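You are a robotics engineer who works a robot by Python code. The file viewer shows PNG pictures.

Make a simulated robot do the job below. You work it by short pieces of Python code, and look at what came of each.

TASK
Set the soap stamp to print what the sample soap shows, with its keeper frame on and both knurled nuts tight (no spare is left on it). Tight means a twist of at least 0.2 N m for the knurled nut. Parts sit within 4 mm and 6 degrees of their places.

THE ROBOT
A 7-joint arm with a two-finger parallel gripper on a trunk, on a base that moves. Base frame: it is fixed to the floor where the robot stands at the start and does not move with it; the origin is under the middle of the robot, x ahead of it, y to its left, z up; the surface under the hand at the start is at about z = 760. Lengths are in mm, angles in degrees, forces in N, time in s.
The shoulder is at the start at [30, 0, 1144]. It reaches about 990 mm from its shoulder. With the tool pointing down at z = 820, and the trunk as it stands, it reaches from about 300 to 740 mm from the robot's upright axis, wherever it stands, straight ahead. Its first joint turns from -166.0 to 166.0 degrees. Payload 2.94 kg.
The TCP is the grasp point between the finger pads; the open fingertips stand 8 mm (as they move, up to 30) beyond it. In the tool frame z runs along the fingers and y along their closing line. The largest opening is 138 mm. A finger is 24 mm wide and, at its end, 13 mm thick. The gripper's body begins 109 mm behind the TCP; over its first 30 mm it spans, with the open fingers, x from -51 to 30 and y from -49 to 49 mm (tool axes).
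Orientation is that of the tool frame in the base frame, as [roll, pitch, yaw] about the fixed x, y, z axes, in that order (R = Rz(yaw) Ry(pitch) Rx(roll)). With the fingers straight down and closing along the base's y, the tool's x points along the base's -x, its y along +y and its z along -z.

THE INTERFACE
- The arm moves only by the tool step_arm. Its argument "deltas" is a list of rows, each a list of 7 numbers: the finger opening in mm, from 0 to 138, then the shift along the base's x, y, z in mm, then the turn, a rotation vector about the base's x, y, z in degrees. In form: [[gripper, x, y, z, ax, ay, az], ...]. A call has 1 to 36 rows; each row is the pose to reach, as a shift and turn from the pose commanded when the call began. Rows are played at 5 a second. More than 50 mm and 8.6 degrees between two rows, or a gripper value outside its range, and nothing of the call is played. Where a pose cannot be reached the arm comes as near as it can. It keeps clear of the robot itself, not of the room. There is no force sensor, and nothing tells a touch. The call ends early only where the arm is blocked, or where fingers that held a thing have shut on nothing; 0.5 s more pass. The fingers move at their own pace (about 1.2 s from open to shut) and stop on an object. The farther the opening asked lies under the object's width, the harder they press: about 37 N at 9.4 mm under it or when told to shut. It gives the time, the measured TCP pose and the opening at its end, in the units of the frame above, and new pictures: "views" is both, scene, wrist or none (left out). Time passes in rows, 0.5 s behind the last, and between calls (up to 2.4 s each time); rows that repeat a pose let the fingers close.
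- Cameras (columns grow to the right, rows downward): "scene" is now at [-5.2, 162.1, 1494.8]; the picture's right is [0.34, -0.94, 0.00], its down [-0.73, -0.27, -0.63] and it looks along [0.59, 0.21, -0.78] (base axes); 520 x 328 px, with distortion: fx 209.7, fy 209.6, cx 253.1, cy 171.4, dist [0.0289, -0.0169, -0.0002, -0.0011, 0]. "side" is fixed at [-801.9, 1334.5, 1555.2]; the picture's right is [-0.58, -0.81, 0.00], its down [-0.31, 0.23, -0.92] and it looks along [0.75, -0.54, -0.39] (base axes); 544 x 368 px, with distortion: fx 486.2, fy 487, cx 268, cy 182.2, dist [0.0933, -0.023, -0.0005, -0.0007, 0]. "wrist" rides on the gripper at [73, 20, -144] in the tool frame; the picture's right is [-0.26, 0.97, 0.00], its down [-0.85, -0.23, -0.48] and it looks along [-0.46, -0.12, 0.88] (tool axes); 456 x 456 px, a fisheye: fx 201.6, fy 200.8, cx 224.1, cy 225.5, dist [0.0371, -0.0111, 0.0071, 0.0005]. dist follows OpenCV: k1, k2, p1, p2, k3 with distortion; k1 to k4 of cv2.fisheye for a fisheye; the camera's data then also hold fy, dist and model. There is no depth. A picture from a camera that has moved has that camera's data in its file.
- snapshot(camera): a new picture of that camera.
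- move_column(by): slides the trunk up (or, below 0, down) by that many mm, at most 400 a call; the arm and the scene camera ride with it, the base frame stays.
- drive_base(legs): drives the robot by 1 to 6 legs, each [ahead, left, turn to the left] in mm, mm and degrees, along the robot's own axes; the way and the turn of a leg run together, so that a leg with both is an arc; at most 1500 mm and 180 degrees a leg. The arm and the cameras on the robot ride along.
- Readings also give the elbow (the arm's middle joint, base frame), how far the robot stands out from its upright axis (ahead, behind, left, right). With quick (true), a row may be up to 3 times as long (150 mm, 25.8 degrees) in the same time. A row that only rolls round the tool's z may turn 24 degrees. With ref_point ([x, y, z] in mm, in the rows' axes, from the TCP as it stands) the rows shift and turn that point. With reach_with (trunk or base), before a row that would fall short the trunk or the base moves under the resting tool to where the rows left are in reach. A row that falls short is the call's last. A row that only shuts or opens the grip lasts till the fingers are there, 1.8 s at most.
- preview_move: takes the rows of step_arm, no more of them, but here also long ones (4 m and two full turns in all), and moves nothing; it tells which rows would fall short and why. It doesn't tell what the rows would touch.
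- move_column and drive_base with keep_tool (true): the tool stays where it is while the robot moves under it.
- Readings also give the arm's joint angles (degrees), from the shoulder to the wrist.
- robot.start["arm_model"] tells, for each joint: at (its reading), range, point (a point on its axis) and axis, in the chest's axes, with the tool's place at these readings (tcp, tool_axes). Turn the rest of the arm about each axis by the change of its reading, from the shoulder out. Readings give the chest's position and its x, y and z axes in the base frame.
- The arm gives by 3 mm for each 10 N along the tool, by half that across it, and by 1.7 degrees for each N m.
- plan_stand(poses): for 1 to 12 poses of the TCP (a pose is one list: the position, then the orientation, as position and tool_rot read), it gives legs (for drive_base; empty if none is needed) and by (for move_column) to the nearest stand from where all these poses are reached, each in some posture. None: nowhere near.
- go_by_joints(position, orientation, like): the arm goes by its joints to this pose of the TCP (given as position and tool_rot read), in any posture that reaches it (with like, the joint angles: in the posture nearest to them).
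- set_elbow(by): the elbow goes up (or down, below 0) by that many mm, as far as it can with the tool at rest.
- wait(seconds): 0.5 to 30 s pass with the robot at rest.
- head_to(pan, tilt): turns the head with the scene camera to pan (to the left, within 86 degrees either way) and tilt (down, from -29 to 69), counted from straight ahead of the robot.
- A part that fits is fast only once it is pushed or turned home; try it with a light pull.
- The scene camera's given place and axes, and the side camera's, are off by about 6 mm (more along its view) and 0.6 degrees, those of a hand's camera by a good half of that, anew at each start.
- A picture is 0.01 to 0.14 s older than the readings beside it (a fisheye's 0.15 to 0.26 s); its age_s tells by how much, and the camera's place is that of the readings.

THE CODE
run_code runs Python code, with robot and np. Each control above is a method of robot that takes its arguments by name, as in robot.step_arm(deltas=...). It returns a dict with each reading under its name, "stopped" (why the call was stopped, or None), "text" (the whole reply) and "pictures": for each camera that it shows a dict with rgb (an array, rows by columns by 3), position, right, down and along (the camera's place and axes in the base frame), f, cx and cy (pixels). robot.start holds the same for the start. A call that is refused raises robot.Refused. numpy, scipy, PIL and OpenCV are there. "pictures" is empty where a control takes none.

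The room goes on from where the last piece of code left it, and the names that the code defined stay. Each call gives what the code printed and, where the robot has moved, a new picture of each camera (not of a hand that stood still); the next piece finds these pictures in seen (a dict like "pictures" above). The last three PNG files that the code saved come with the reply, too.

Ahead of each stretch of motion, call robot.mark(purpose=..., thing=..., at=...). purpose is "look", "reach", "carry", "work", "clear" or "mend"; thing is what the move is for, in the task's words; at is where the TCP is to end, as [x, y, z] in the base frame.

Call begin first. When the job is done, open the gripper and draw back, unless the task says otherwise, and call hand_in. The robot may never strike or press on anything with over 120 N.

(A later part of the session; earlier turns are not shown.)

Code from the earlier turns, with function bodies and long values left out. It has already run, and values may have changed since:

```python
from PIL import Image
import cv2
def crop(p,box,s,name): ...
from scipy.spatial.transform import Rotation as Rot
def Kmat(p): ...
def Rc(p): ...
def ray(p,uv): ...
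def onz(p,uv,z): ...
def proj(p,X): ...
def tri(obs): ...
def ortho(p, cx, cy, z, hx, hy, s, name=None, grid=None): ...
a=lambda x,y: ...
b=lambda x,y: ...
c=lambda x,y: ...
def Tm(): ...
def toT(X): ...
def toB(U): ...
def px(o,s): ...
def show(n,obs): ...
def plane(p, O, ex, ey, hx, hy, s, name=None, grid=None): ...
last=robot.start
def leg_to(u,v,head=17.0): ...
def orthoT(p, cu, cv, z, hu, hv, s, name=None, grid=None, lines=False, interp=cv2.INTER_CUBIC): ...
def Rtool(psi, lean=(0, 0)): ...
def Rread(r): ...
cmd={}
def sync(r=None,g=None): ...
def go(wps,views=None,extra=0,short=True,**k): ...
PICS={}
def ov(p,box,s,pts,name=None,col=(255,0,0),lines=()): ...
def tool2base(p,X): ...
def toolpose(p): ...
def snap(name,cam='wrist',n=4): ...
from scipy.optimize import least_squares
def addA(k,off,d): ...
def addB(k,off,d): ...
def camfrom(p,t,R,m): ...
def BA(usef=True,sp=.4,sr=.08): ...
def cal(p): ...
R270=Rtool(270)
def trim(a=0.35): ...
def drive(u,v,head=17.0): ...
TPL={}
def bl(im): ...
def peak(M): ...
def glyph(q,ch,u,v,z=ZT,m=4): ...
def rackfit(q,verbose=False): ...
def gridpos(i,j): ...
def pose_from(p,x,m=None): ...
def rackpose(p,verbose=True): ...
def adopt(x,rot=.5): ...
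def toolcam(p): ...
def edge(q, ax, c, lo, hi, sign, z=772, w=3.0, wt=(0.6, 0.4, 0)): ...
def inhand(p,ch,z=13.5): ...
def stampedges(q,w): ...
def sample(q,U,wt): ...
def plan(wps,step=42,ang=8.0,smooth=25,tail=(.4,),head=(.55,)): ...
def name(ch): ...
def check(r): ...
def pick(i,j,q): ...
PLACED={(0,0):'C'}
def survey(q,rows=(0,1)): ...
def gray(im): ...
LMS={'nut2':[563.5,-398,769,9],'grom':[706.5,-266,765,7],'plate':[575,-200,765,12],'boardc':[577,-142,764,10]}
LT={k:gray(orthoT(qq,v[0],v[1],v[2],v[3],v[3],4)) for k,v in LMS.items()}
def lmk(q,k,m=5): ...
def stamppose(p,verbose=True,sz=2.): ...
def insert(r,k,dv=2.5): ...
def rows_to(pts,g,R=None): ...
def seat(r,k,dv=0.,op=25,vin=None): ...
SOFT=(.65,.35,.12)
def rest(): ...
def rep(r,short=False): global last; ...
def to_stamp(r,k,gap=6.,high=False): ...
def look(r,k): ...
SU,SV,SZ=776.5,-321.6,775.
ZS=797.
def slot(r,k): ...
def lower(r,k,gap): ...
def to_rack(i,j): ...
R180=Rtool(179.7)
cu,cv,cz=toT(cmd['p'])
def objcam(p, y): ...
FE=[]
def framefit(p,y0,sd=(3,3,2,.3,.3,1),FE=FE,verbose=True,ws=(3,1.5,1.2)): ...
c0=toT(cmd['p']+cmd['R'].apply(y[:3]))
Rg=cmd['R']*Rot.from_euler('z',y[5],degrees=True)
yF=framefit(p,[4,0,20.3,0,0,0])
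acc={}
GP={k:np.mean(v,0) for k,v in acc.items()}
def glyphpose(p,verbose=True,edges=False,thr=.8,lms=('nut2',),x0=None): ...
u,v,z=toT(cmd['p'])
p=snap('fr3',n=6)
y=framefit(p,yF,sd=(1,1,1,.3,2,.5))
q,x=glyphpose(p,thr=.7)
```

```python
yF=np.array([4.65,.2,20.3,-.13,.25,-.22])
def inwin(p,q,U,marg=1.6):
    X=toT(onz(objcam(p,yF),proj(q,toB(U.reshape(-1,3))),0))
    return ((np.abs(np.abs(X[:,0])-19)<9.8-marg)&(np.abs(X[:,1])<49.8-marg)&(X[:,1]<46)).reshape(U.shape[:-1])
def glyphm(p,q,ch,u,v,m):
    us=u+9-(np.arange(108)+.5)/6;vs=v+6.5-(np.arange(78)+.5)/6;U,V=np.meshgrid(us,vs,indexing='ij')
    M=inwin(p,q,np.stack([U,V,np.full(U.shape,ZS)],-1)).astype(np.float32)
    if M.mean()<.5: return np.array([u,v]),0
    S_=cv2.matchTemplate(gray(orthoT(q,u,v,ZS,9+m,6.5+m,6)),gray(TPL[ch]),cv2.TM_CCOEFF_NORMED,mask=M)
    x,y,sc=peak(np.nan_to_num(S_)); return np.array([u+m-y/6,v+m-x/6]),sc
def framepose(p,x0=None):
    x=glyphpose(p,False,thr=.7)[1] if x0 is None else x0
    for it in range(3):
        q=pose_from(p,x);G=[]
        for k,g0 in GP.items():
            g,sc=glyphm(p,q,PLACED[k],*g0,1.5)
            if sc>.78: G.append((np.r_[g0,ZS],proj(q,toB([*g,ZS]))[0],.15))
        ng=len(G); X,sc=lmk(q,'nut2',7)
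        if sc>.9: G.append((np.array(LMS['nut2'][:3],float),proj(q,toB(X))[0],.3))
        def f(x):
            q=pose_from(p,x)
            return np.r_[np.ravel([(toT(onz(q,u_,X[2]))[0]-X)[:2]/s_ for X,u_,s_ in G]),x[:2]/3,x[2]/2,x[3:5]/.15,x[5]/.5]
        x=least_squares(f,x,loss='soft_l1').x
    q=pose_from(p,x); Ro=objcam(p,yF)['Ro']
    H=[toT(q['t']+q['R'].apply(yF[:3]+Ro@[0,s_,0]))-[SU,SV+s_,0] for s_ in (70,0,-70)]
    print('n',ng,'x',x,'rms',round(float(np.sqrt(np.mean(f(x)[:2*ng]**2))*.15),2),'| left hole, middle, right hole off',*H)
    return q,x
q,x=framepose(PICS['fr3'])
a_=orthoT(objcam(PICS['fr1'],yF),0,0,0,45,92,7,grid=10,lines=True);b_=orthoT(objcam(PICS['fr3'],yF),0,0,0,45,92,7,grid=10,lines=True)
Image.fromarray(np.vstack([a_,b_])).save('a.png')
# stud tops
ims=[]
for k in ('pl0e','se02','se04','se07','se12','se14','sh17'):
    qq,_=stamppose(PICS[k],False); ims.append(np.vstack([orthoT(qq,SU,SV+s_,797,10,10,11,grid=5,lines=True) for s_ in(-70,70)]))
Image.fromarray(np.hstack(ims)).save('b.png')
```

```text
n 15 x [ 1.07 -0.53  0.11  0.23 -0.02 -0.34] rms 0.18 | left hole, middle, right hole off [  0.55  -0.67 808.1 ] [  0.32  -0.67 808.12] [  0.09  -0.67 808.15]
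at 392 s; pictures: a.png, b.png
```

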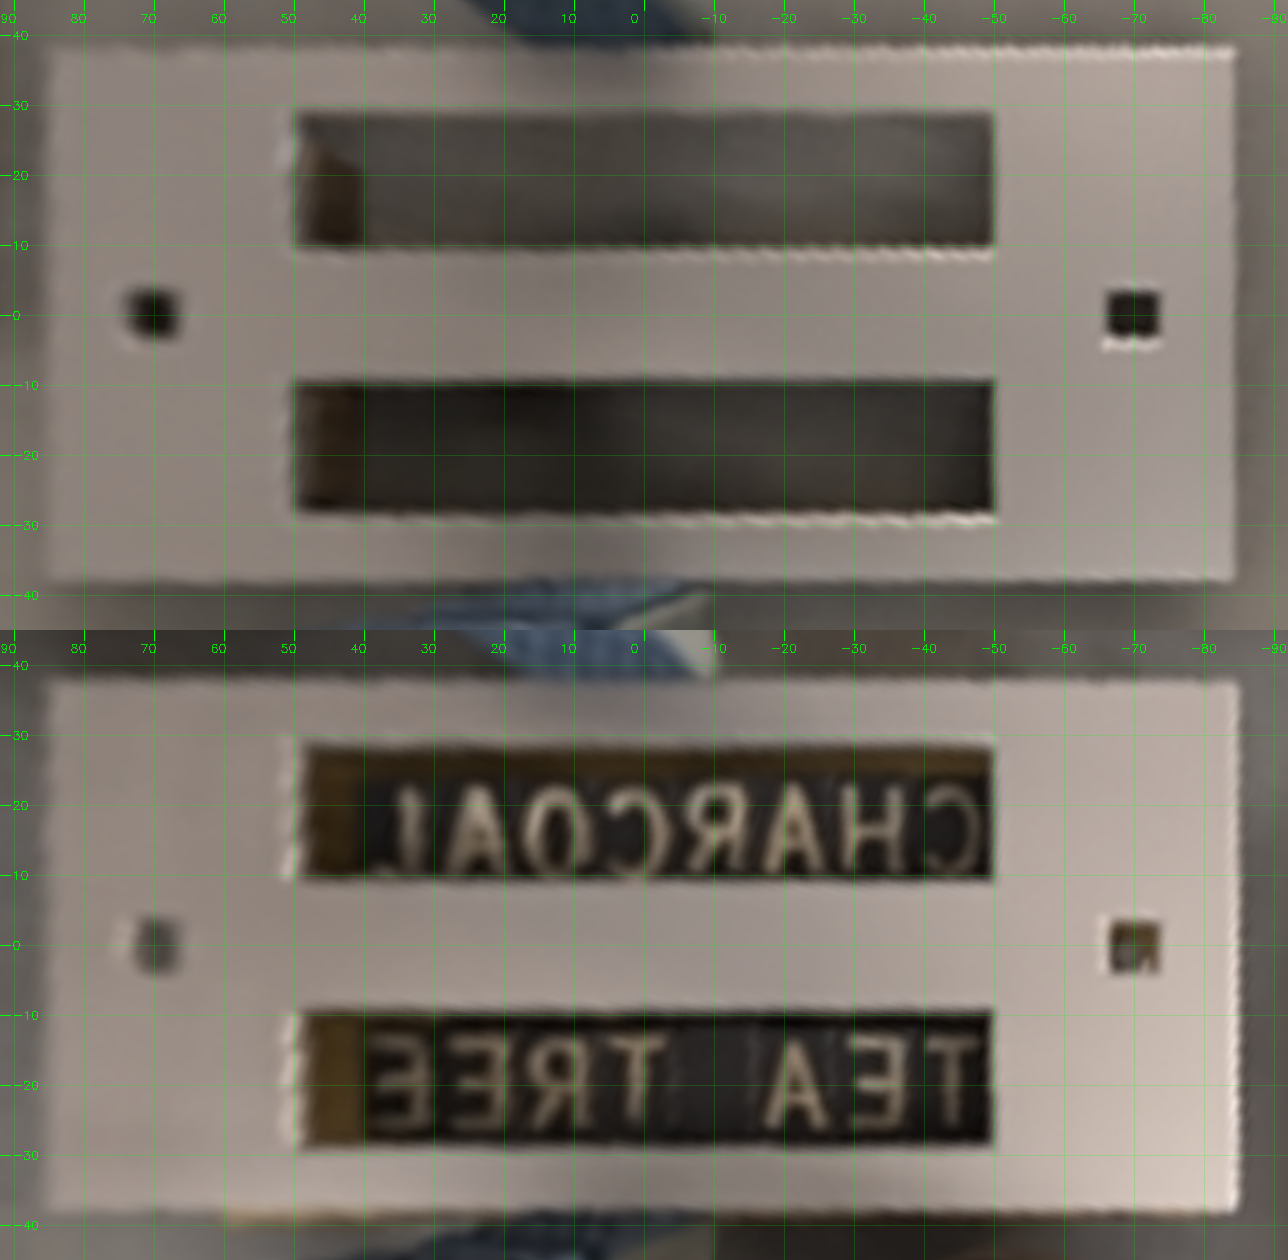

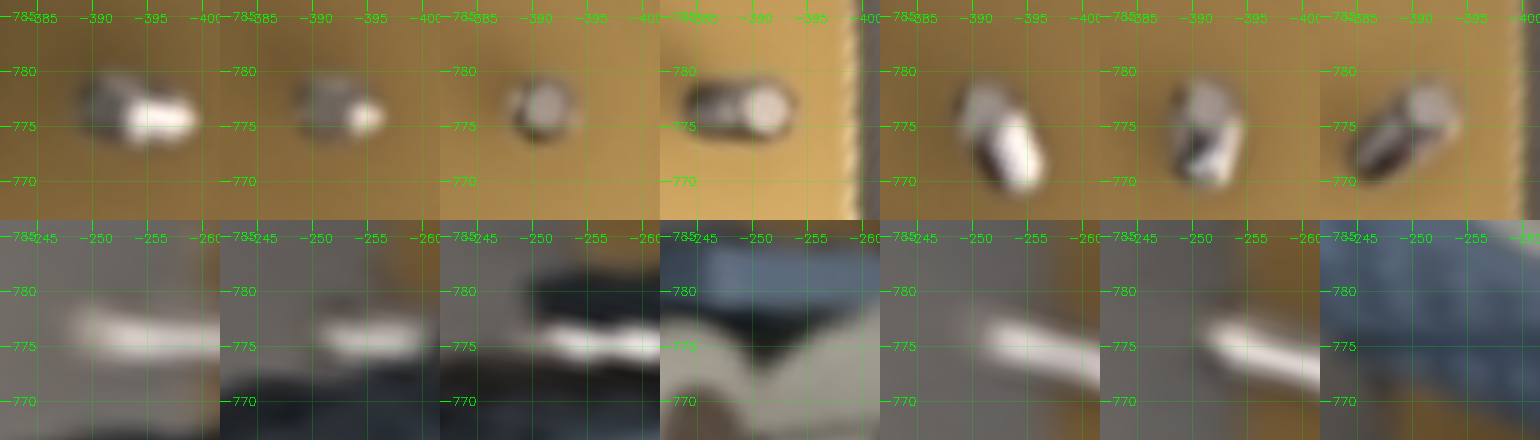

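```python
adopt(x)
def frame_target(ztop,du=0.05,dv=-.1):
    R=R270*Rot.from_rotvec(np.radians(yF[3:6])).inv()
    return toT(toB([SU+du,SV+dv,ztop])-R.apply(yF[:3])),R
pts=[frame_target(z_)[0] for z_ in (805,801,797,794.5)]; RF=frame_target(800)[1]
z0=last['position'][2]
rows_to(pts,68,RF); rest(); print(z0-last['position'][2],last['tool_rot'],last['width'])
p=snap('fr4',n=6); y=framefit(p,yF,sd=(1,1,1,.3,2,.5)); q,x=framepose(p)
orthoT(q,776,-321,ZS,60,100,8,'a.png',grid=10)
```

```text
12.800000000000068 [-179.9, 0.0, -73.2] 75.7
frame in tool [ 5.03  0.35 19.93 -0.1   0.08 -0.25] n 56 {(0, -38.0): 0.21, (0, -28.8): -0.22, (0, -9.2): 0.1, (0, 9.2): -0.12, (0, 28.8): 0.1, (0, 38.0): -0.03, (1, -84.5): -0.08, (1, -49.8): 0.1, (1, 49.8): -0.01}
n 15 x [ 0.25  0.16  0.08 -0.07  0.1  -0.23] rms 0.06 | left hole, middle, right hole off [  0.53   0.03 794.5 ] [  0.25   0.03 794.58] [ -0.03   0.03 794.66]
at 393 s; pictures: scene, wrist, side, a.png
```

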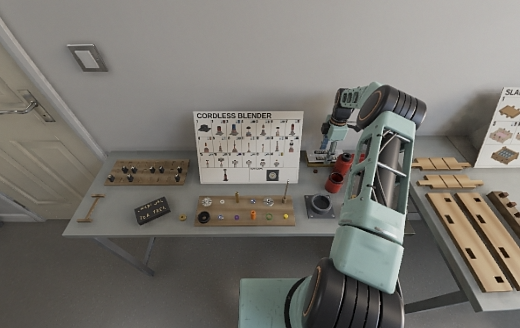

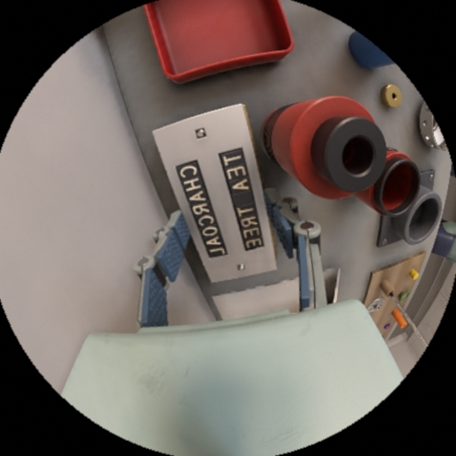

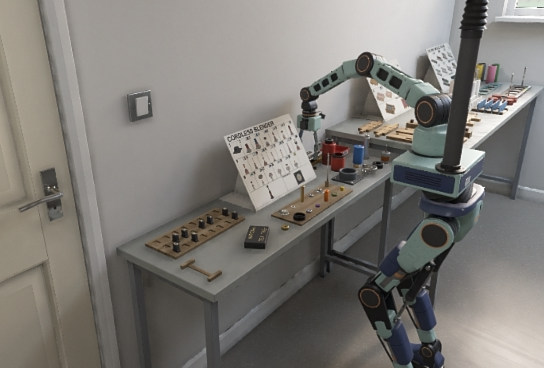

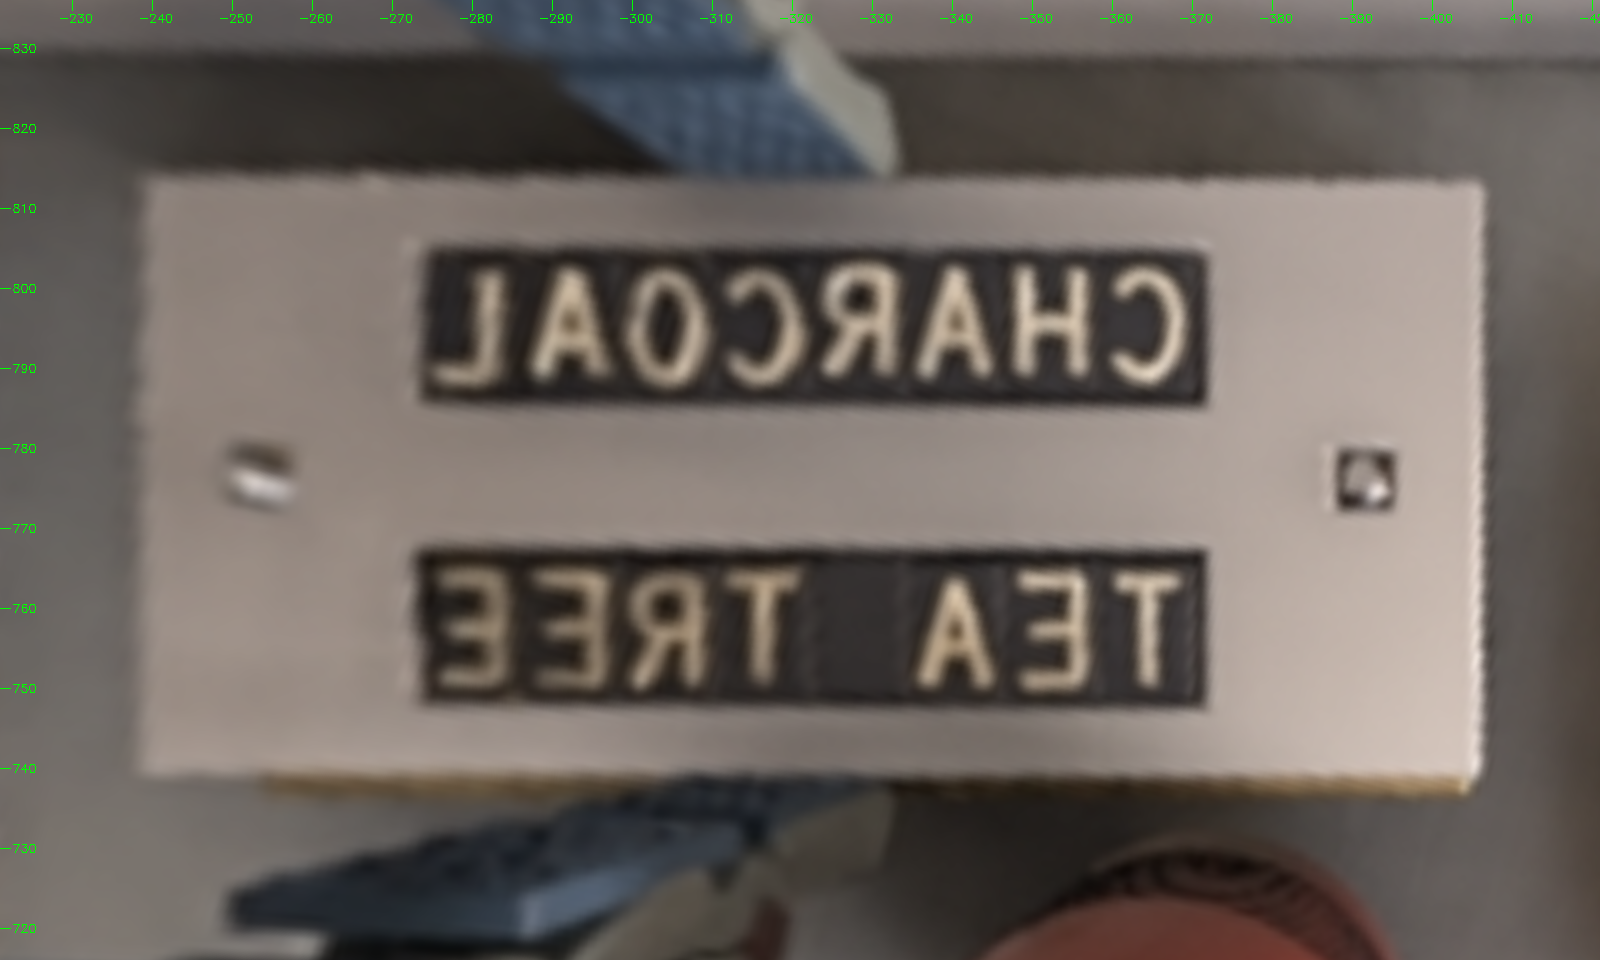

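```python
adopt(x)
z0=last['position'][2]
rows_to([frame_target(z_)[0] for z_ in (791,786.5,783.3,782)],68,RF); print(z0-last['position'][2])
p=snap('fr5'); framefit(p,yF,sd=(1,1,3,.3,2,.5))
robot.mark(purpose='clear',thing='keeper frame',at=list(cmd['p']+[0,0,110]))
check(go([(None,None,83)])); print(last['width'])
p=snap('fr6',n=6); q,x=glyphpose(p); y=framefit(p,yF+[0,0,3,0,0,0],sd=(1,1,3,1,2,.5)); print(toT(q['t']+q['R'].apply(y[:3])))
survey(q)
orthoT(q,776,-321,778.5,60,100,8,'a.png',grid=10)
qq,_=stamppose(PICS['se12'],False); q1=cal(PICS['via1']); q2=cal(PICS['via0'])
Image.fromarray(np.hstack([orthoT(qq,564,-398,769,22,22,10,grid=5),orthoT(q2,564,-398,769,22,22,10,grid=5),orthoT(q1,480,286,769,22,22,10,grid=5)])).save('b.png')
print(toT(qq['position']),toT(q2['position']),toT(q1['position']))
orthoT(q2,560,-390,769,130,130,3.5,'c.png',grid=20)
```

```text
9.0
frame in tool [ 5.05  0.35 19.96 -0.17 -0.08 -0.3 ] n 45 {(0, -38.0): 0.17, (0, -28.8): -0.31, (0, -9.2): 0.43, (0, 9.2): -0.15, (0, 28.8): -0.74, (0, 38.0): 0.04, (1, -84.5): -0.08, (1, -49.8): 0.08}
83.1
glyph fit n 14 1 x [-0.25  0.86  1.82 -0.09  0.07  0.23] rms 0.06 tcp [ 776.47 -316.28  804.14]
frame in tool [ 5.21 -0.13 24.11  1.26  0.29 -0.06] n 51 {(0, -38.0): 0.11, (0, -28.8): -0.47, (0, -9.2): 0.5, (0, 9.2): -0.02, (0, 28.8): -0.54, (0, 38.0): 0.01, (1, -84.5): -0.11, (1, -49.8): 0.17, (1, 49.8): -0.08}
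[ 776.63 -321.42  780.02]
   0 0 C [-0.21 -0.94] 0.96
   0 1 H [ 0.37 -1.01] 0.95
   0 2 A [ 0.25 -0.95] 0.95
   0 3 R [ 0.59 -0.94] 0.96
   0 4 C [-0.46 -0.83] 0.98
   0 5 O [-0.14 -0.68] 0.94
   0 6 A [ 0.21 -0.71] 0.96
   0 7 L [0.07 0.31] 0.88
   1 0 T [ 0.14 -1.06] 0.98
   1 1 E [-0.31 -0.96] 0.94
   1 2 A [-0.39 -1.11] 0.93
   1 4 T [ 0.35 -0.85] 0.96
   1 5 R [-0.16 -0.86] 0.94
   1 6 E [-0.06 -0.56] 0.94
   1 7 E [-0.21 -0.57] 0.74
[ 733.94 -408.6   955.69] [ 658.   -278.03 1098.38] [ 652.95  185.71 1097.98]
at 395 s; pictures: scene, wrist, side, a.png, b.png, c.png
```

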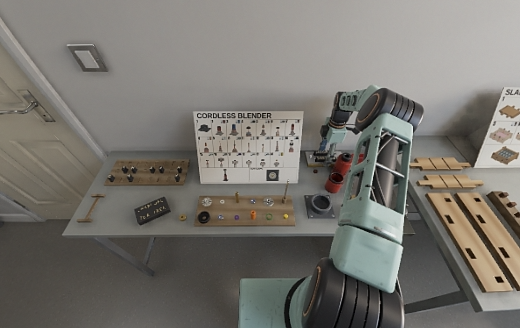

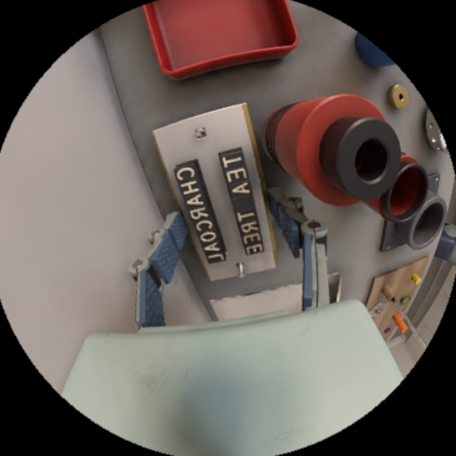

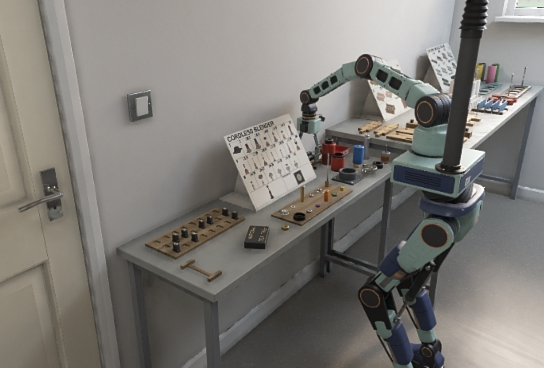

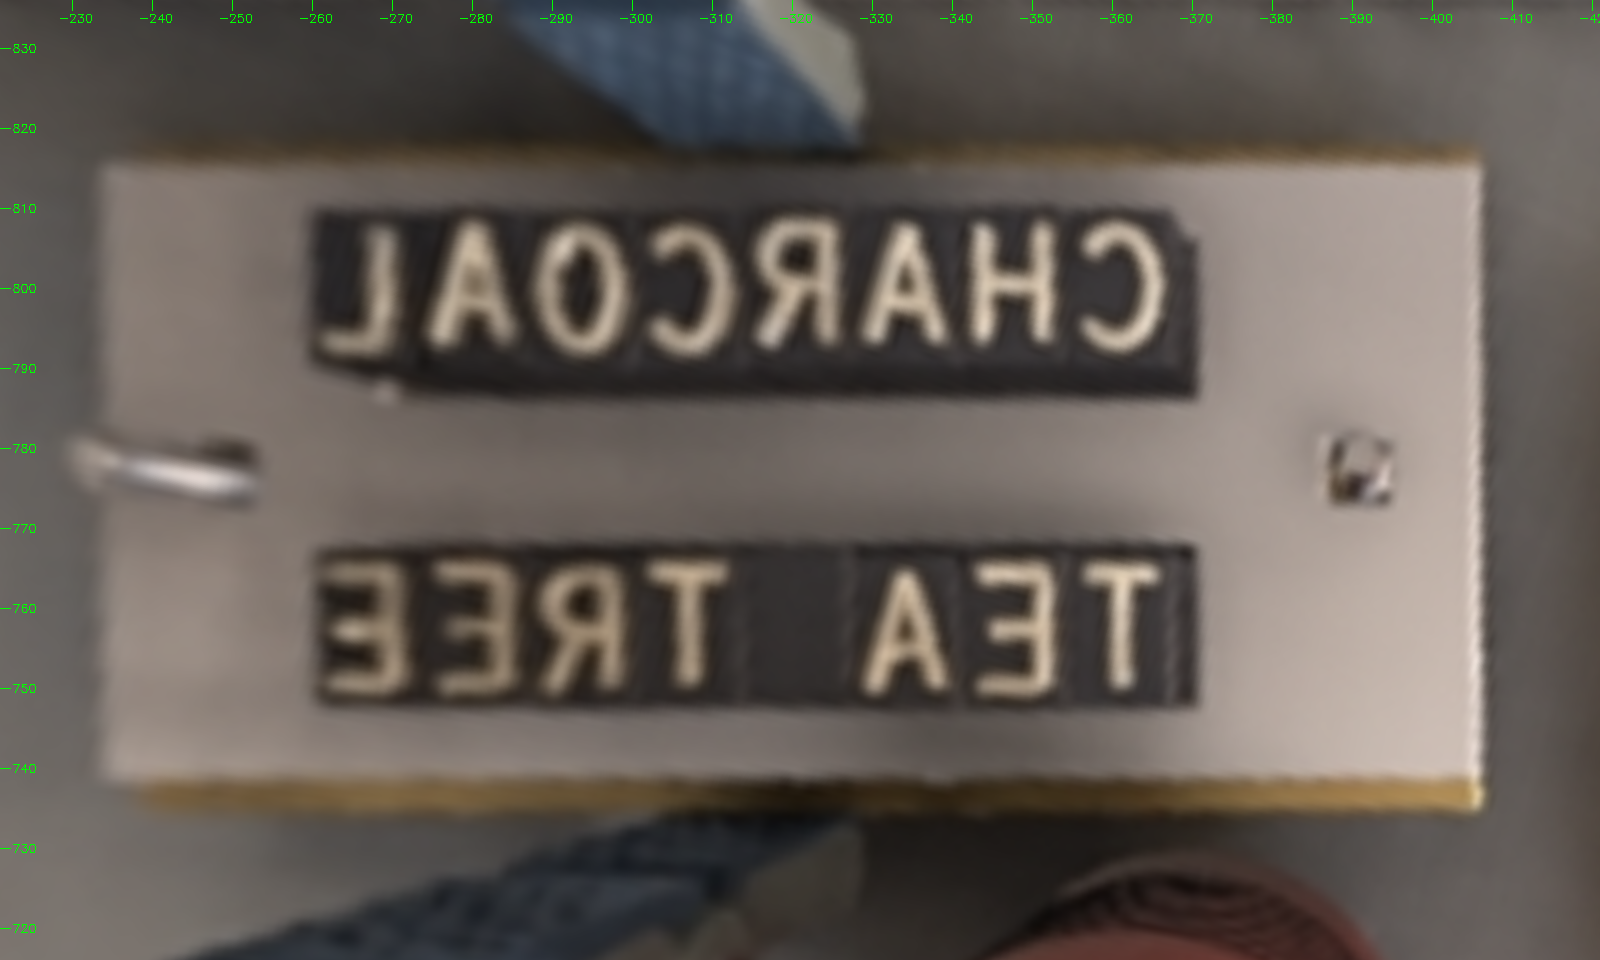

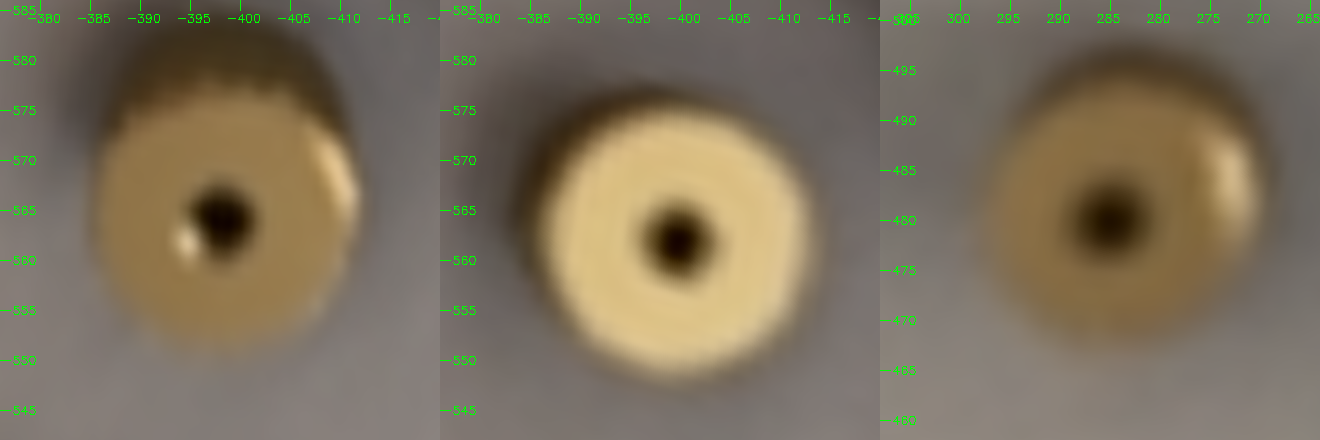

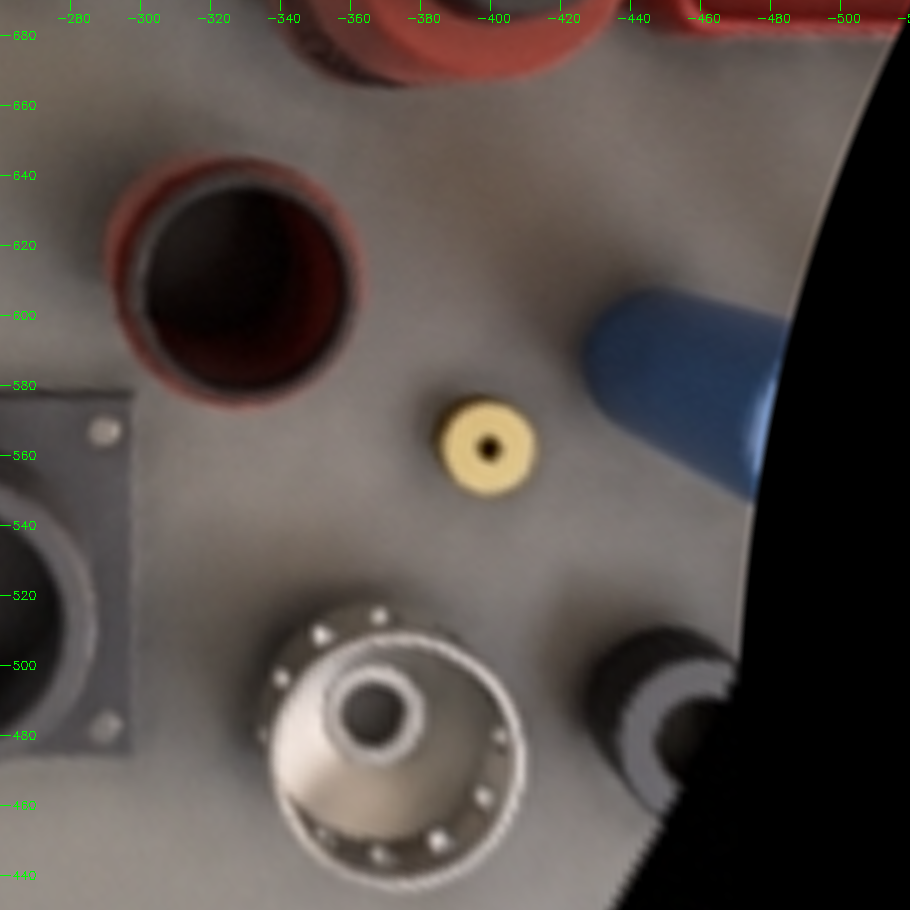

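```python
RN=Rtool(293); NX=-6.5
def tcp_for(P,R,h): return toT(toB(P)-R.apply(h))
tg=tcp_for([563.8,-398.3,770],RN,[NX,0,22.5])
robot.mark(purpose='reach',thing='knurled nut',at=list(toB(tg)))
u,v,z=toT(cmd['p'])
check(go([([u,v,840],None,83),([u,v,935],None,40),([670,-360,945],Rtool(282),None),([tg[0],tg[1],925],RN,None),([tg[0],tg[1],812],RN,None)],head=(.3,.7),tail=SOFT,short=False)); rest(); trim()
p=snap('n2a',n=6); q=pose_from(p,np.zeros(6))
orthoT(q,564,-398,770,40,40,10,'a.png',grid=5)
crop(p,(150,140,300,290),6,'b.png')
print(toT(q['position']))
```

```text
t 398.4 stopped None tcp uvz [ 566.28 -402.45  810.9 ] rot [179.9, -0.1, -49.5] w 40.3 robot uv [ 116.93 -119.3 ] 16.8 chest z 1143.7
  joints [48.3, 49.6, 19.2, 100.2, -26.3, 34.7, -127.3] elbow [ 351.01 -336.64 1354.7 ]
[ 577.2  -481.42  958.36]
at 399 s; pictures: scene, wrist, side, a.png, b.png
```

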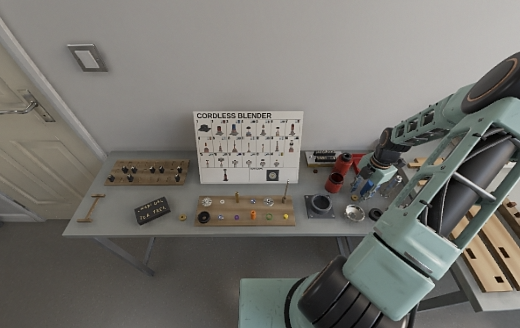

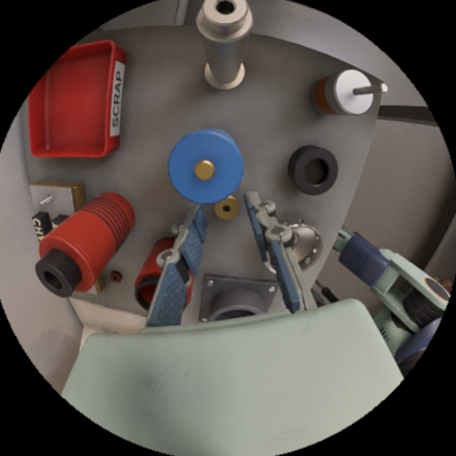

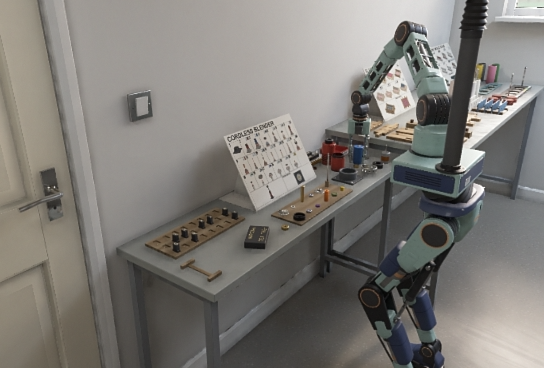

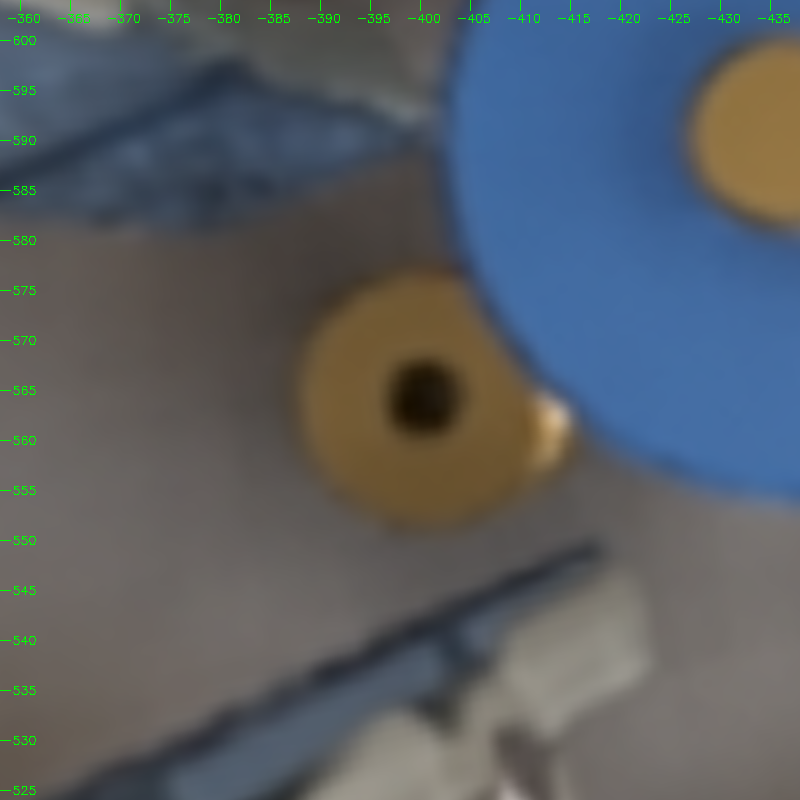

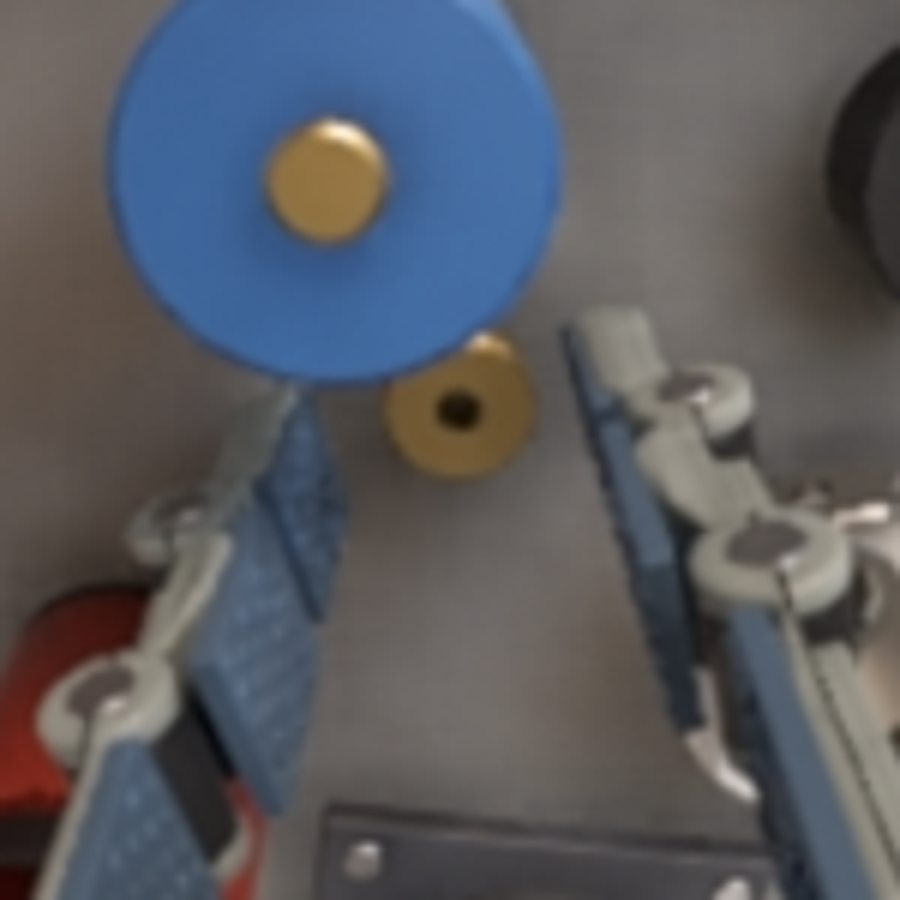

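```python
NX=-6.
tg=tcp_for([564.3,-400.4,770],RN,[NX,0,22.7])
check(go([(tg,RN,36)],step=12,head=(.8,),tail=(.6,.15)))
check(go([(None,None,19)])); print(last['width'],toT(last['position']))
snap('n2b')
assert 23<last['width']<27.5
STR=np.array([776.6,-391.4]); STL=np.array([776.5,-251.7])
RS=Rtool(300)
tg2=tcp_for([*STR,815],RS,[NX,0,22.5])
robot.mark(purpose='carry',thing='knurled nut',at=list(toB(tg2)))
check(go([([tg[0],tg[1],925],None,None),([680,-400,935],RS,None),([tg2[0],tg2[1],915],RS,None),(tg2,RS,None)],head=(.3,.7),tail=SOFT,short=False)); rest(); trim()
p=snap('n2c',n=6); q,x=glyphpose(p,lms=()); print(last['width'])
orthoT(q,776,-350,797,70,100,8,'a.png',grid=10)
crop(p,(170,150,290,270),8,'b.png')
plane(toolcam(p),[0,0,22.5],[0,1,0],[1,0,0],30,30,14,'c.png',grid=5)
```

```text
25.0 [ 565.27 -406.43  791.1 ]
t 403.8 stopped None tcp uvz [ 779.55 -396.44  837.1 ] rot [-179.9, 0.0, -42.7] w 25.0 robot uv [ 116.93 -119.3 ] 16.8 chest z 1143.8
  joints [31.5, 74.3, 23.9, 41.0, -24.8, 68.0, -135.5] elbow [ 459.42 -295.01 1207.9 ]
glyph fit n 5 0 x [-0.31 -0.29  0.84  0.02  0.    0.2 ] rms 0.27 tcp [ 779.22 -396.89  838.24]
25.0
at 404 s; pictures: scene, wrist, side, a.png, b.png, c.png
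```

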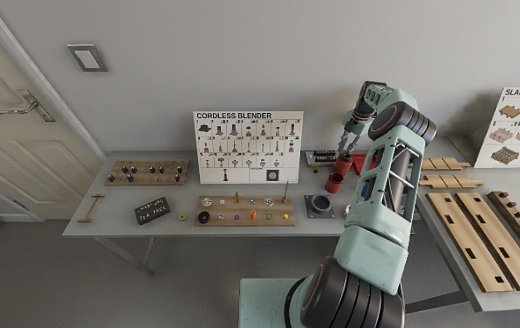

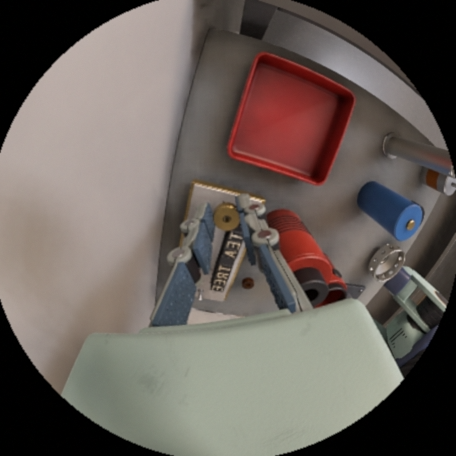

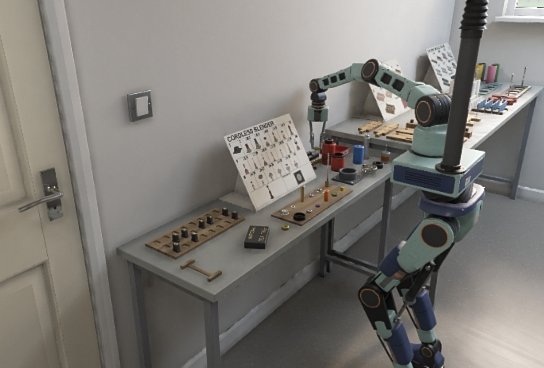

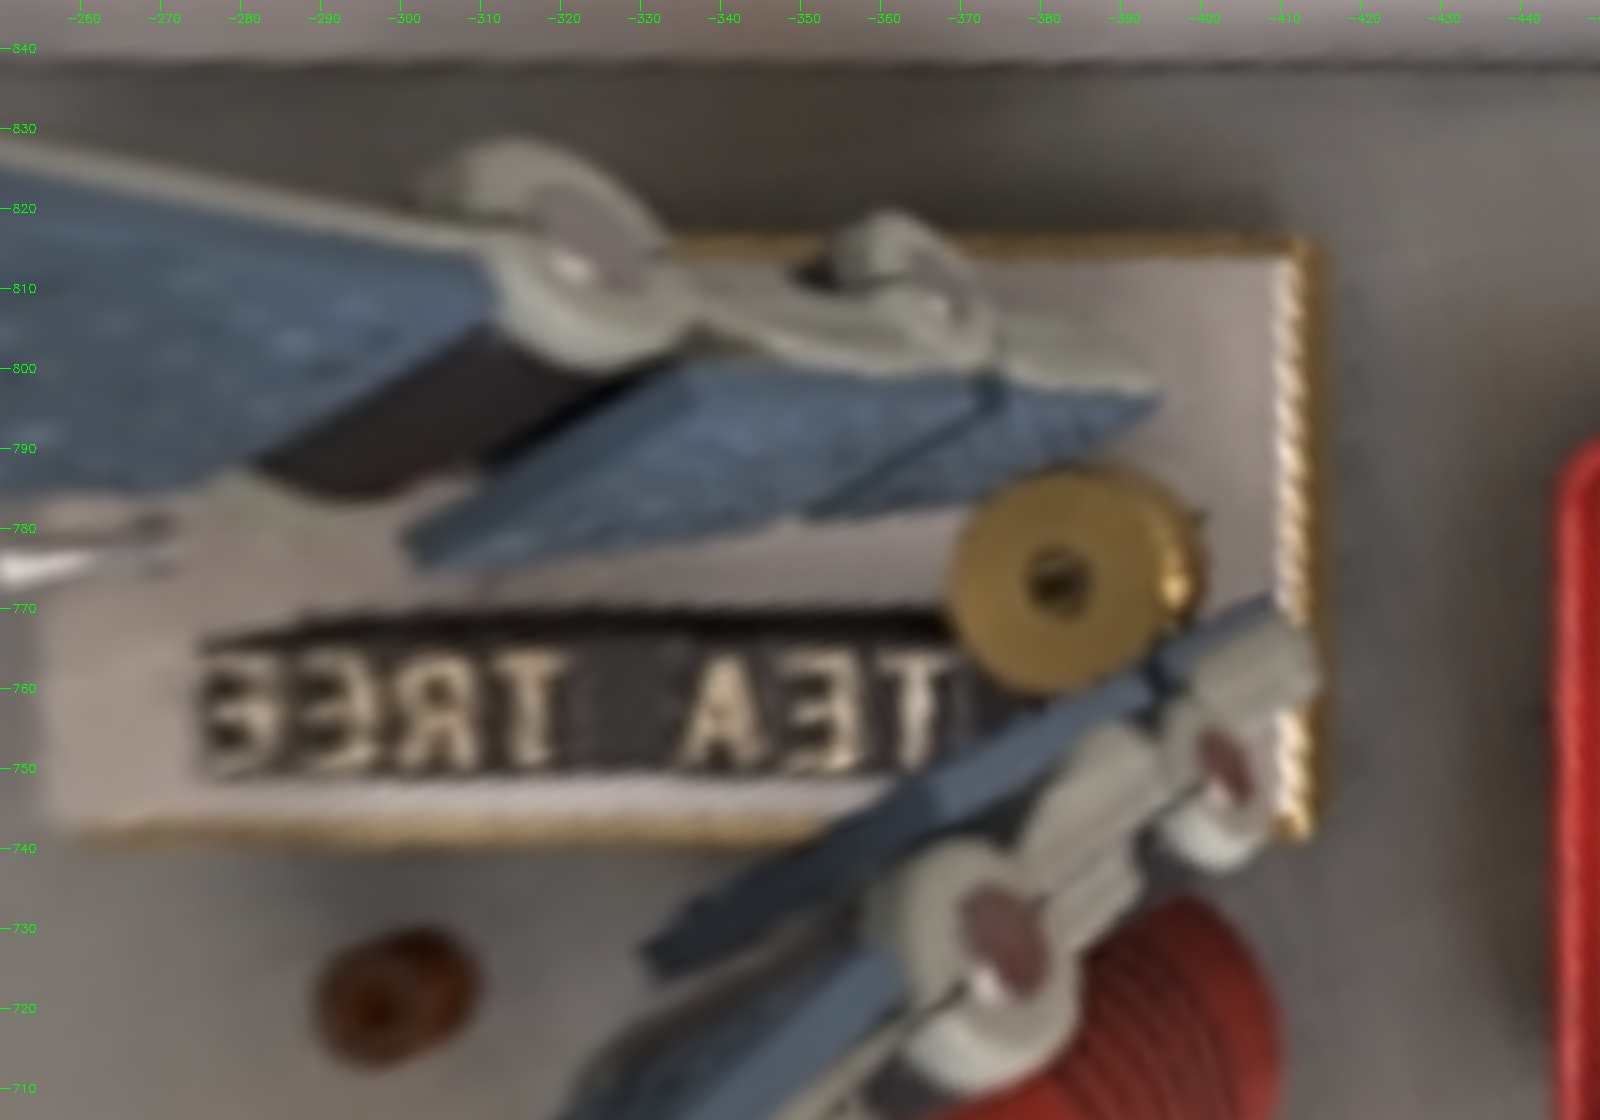

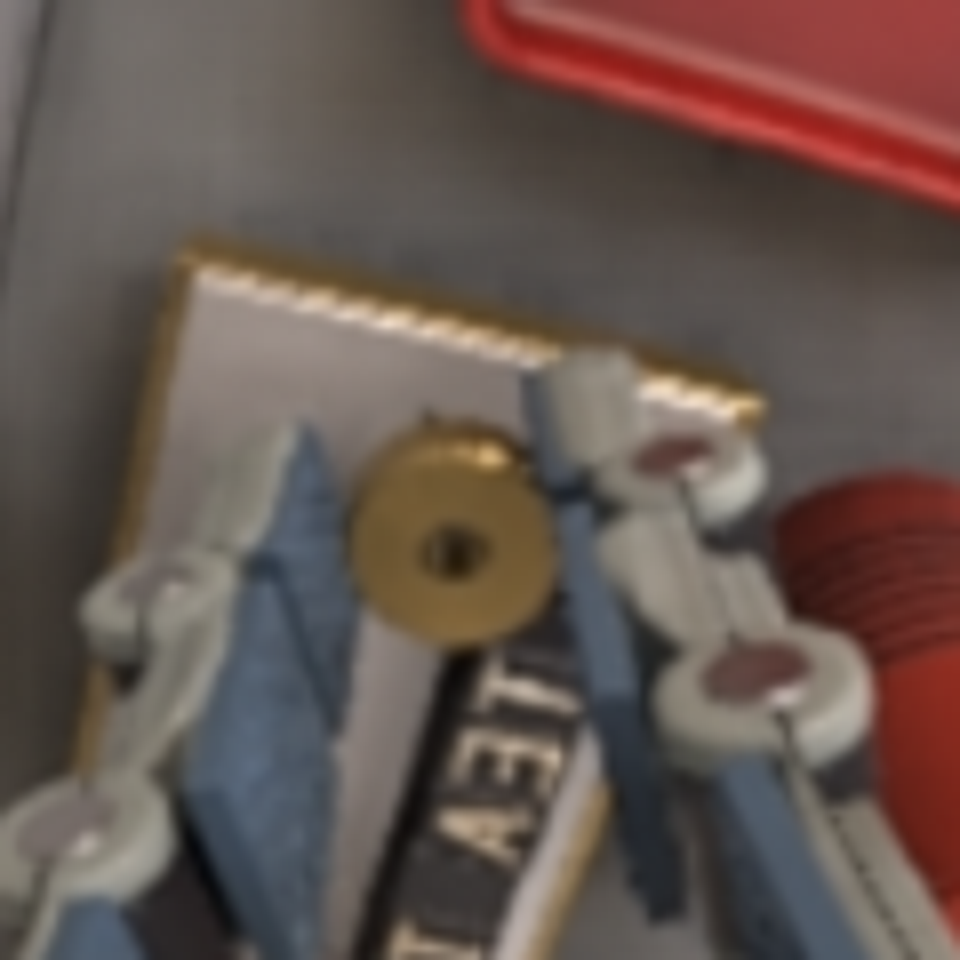

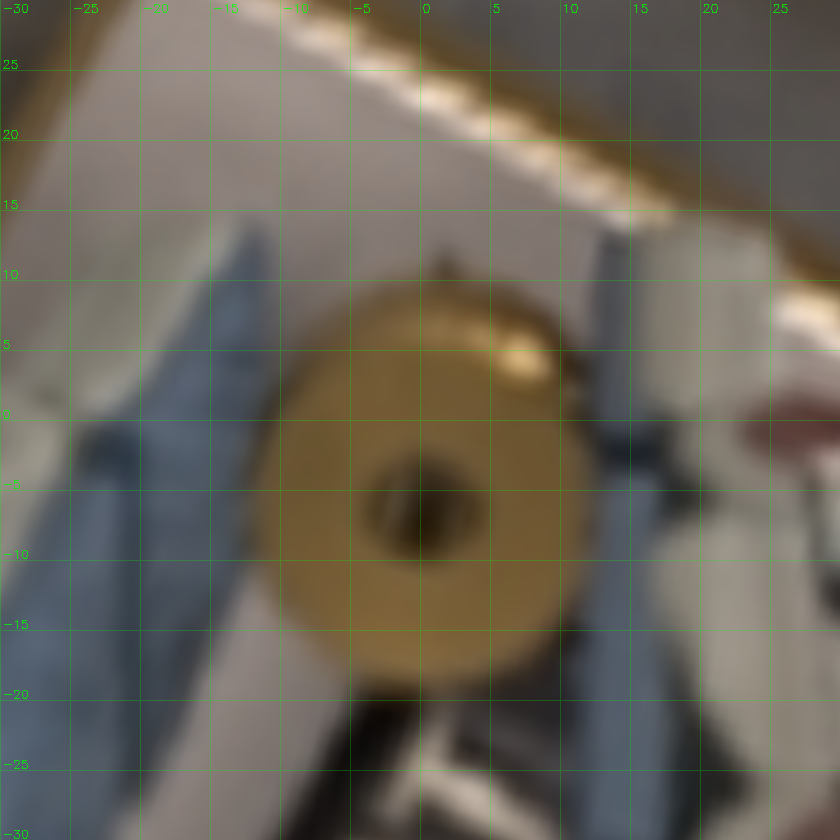

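```python
REF={k:stamppose(PICS[k],False)[0] for k in ('st0','pl0','pl0e','sh01','in01c','sh02','sh03','sh04','sh12','se12','sh14','sh07')}
REF['fr4']=framepose(PICS['fr4'])[0]; REF['fr6']=glyphpose(PICS['fr6'])[0]
def addlm(n,ref,u,v,z,s_,keys=None,m=6):
    uv0=proj(REF[ref],toB([u,v,z]))[0]
    for it in range(3):
        LMS[n]=[u,v,z,s_]; LT[n]=gray(orthoT(REF[ref],u,v,z,s_,s_,4)); ob=[]
        for k in keys or REF:
            X,sc=lmk(REF[k],n,m)
            if sc>.93: ob.append((REF[k],proj(REF[k],toB(X))[0]))
        X,e=tri(ob); z=X[2]; u,v,_=toT(onz(REF[ref],uv0,z))[0]
    LMS[n]=[*toT(X),s_]; print(n,toT(X),len(ob),np.array(e))
addlm('trayB','pl0',790,-445,787,7); addlm('trayF','pl0',686,-446,787,7); addlm('grom','sh02',707,-268,766,6); addlm('pin','sh01',586,-452,846,7)
orthoT(REF['pl0'],700,-400,787,160,160,3,'a.png',grid=20)
for n in ('trayB','trayF','grom','pin'): X,sc=lmk(q,n); print(n,X-LMS[n][:3],sc)
print([edge(q,0,SU+42.17,lo,hi,-1,SZ)[0]-SU for lo,hi in((-400,-380),(-380,-360))],[edge(q,0,SU-42.17,lo,hi,1,SZ)[0]-SU for lo,hi in((-330,-300),(-300,-260))])
```

```text
n 15 x [ 0.25  0.16  0.08 -0.07  0.1  -0.23] rms 0.06 | left hole, middle, right hole off [  0.53   0.03 794.5 ] [  0.25   0.03 794.58] [ -0.03   0.03 794.66]
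glyph fit n 14 1 x [-0.25  0.86  1.82 -0.09  0.07  0.23] rms 0.06 tcp [ 776.47 -316.28  804.14]
trayB [ 790.04 -444.88  787.48] 5 [0.13 0.17 0.1  0.36 0.31]
trayF [ 686.2  -446.14  787.29] 10 [0.2  0.18 0.18 0.13 0.05 0.19 0.2  0.6  0.23 0.14]
grom [ 707.28 -268.4   766.48] 9 [0.21 0.19 0.39 0.51 0.14 0.1  0.36 0.15 0.39]
Traceback (most recent call last):
  File "code53", line 13, in <module>
    addlm('trayB','pl0',790,-445,787,7); addlm('trayF','pl0',686,-446,787,7); addlm('grom','sh02',707,-268,766,6); addlm('pin','sh01',586,-452,846,7)
                                                                                                                   ~~~~~^^^^^^^^^^^^^^^^^^^^^^^^^^^^^
  File "code53", line 11, in addlm
    X,e=tri(ob); z=X[2]; u,v,_=toT(onz(REF[ref],uv0,z))[0]
        ~~~^^^^
  File "code2", line 30, in tri
    X=np.linalg.solve(A,b)
numpy.linalg.LinAlgError: Singular matrix
at 404 s; pictures: none, as the robot has not moved
```

```python
LMS.pop('pin');LT.pop('pin')
# long straight edges, measured in the reference views: (axis, coordinate, z, sign, segments, colour weights)
def segs(a_,b_,n): t=np.linspace(a_,b_,n+1); return list(zip(t[:-1],t[1:]))
LINES=dict(back=[0,SU+42.17,SZ,-1,segs(-402,-245,10),(1,0,-.8)],front=[0,SU-42.17,SZ,1,segs(-402,-245,10),(1,0,-.8)],table=[0,845.5,760,1,segs(-500,-230,9),(.4,.4,.2)])
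def lineobs(q,n,w):
    ax,c_,z,sg,ss,wt=LINES[n];o=[]
    for lo,hi in ss:
        e,g=edge(q,ax,c_,lo,hi,sg,z,w,wt); e1,_=edge(q,ax,c_,lo,(lo+hi)/2,sg,z,w,wt); e2,_=edge(q,ax,c_,(lo+hi)/2,hi,sg,z,w,wt)
        if g>8 and abs(e1-e2)<.5: X=np.zeros(3);X[ax]=e;X[1-ax]=(lo+hi)/2;X[2]=z;o.append(X)
    return o
for n in LINES: print(n,{k:round(float(np.median([X[0] for X in lineobs(REF[k],n,3)] or [np.nan])-LINES[n][1]),2) for k in ('pl0','pl0e','sh01','sh03','sh12','sh07','fr6')},'now',np.array([X[0] for X in lineobs(q,n,3)])-LINES[n][1])
for n in ('trayB','trayF','grom'): X,sc=lmk(q,n); print(n,X-LMS[n][:3],sc)
Image.fromarray(np.vstack([orthoT(k_,776,-360,775,50,110,7,grid=10,lines=True) for k_ in (q,REF['pl0e'])])).save('a.png')
```

```text
back {'pl0': -0.01, 'pl0e': 0.03, 'sh01': 0.06, 'sh03': -0.03, 'sh12': 0.02, 'sh07': -0.02, 'fr6': 0.48} now [0.17 0.15 0.02 0.03]
front {'pl0': 0.08, 'pl0e': 0.05, 'sh01': 0.06, 'sh03': 0.05, 'sh12': 0.02, 'sh07': 0.05, 'fr6': -0.14} now [-0.67 -0.73 -0.85 -1.   -1.25]
table {'pl0': 0.11, 'pl0e': 0.2, 'sh01': 0.53, 'sh03': 0.21, 'sh12': -0.05, 'sh07': 0.67, 'fr6': -0.04} now [0.6  0.68 0.84 0.85 0.65 0.64 0.99 0.91 0.72]
trayB [0.55 0.11 0.  ] 0.8402998447418213
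trayF [-0.23  0.04  0.  ] 0.9893002510070801
grom [-0.36 -0.33  0.  ] 0.8612411618232727
at 404 s; pictures: a.png
```

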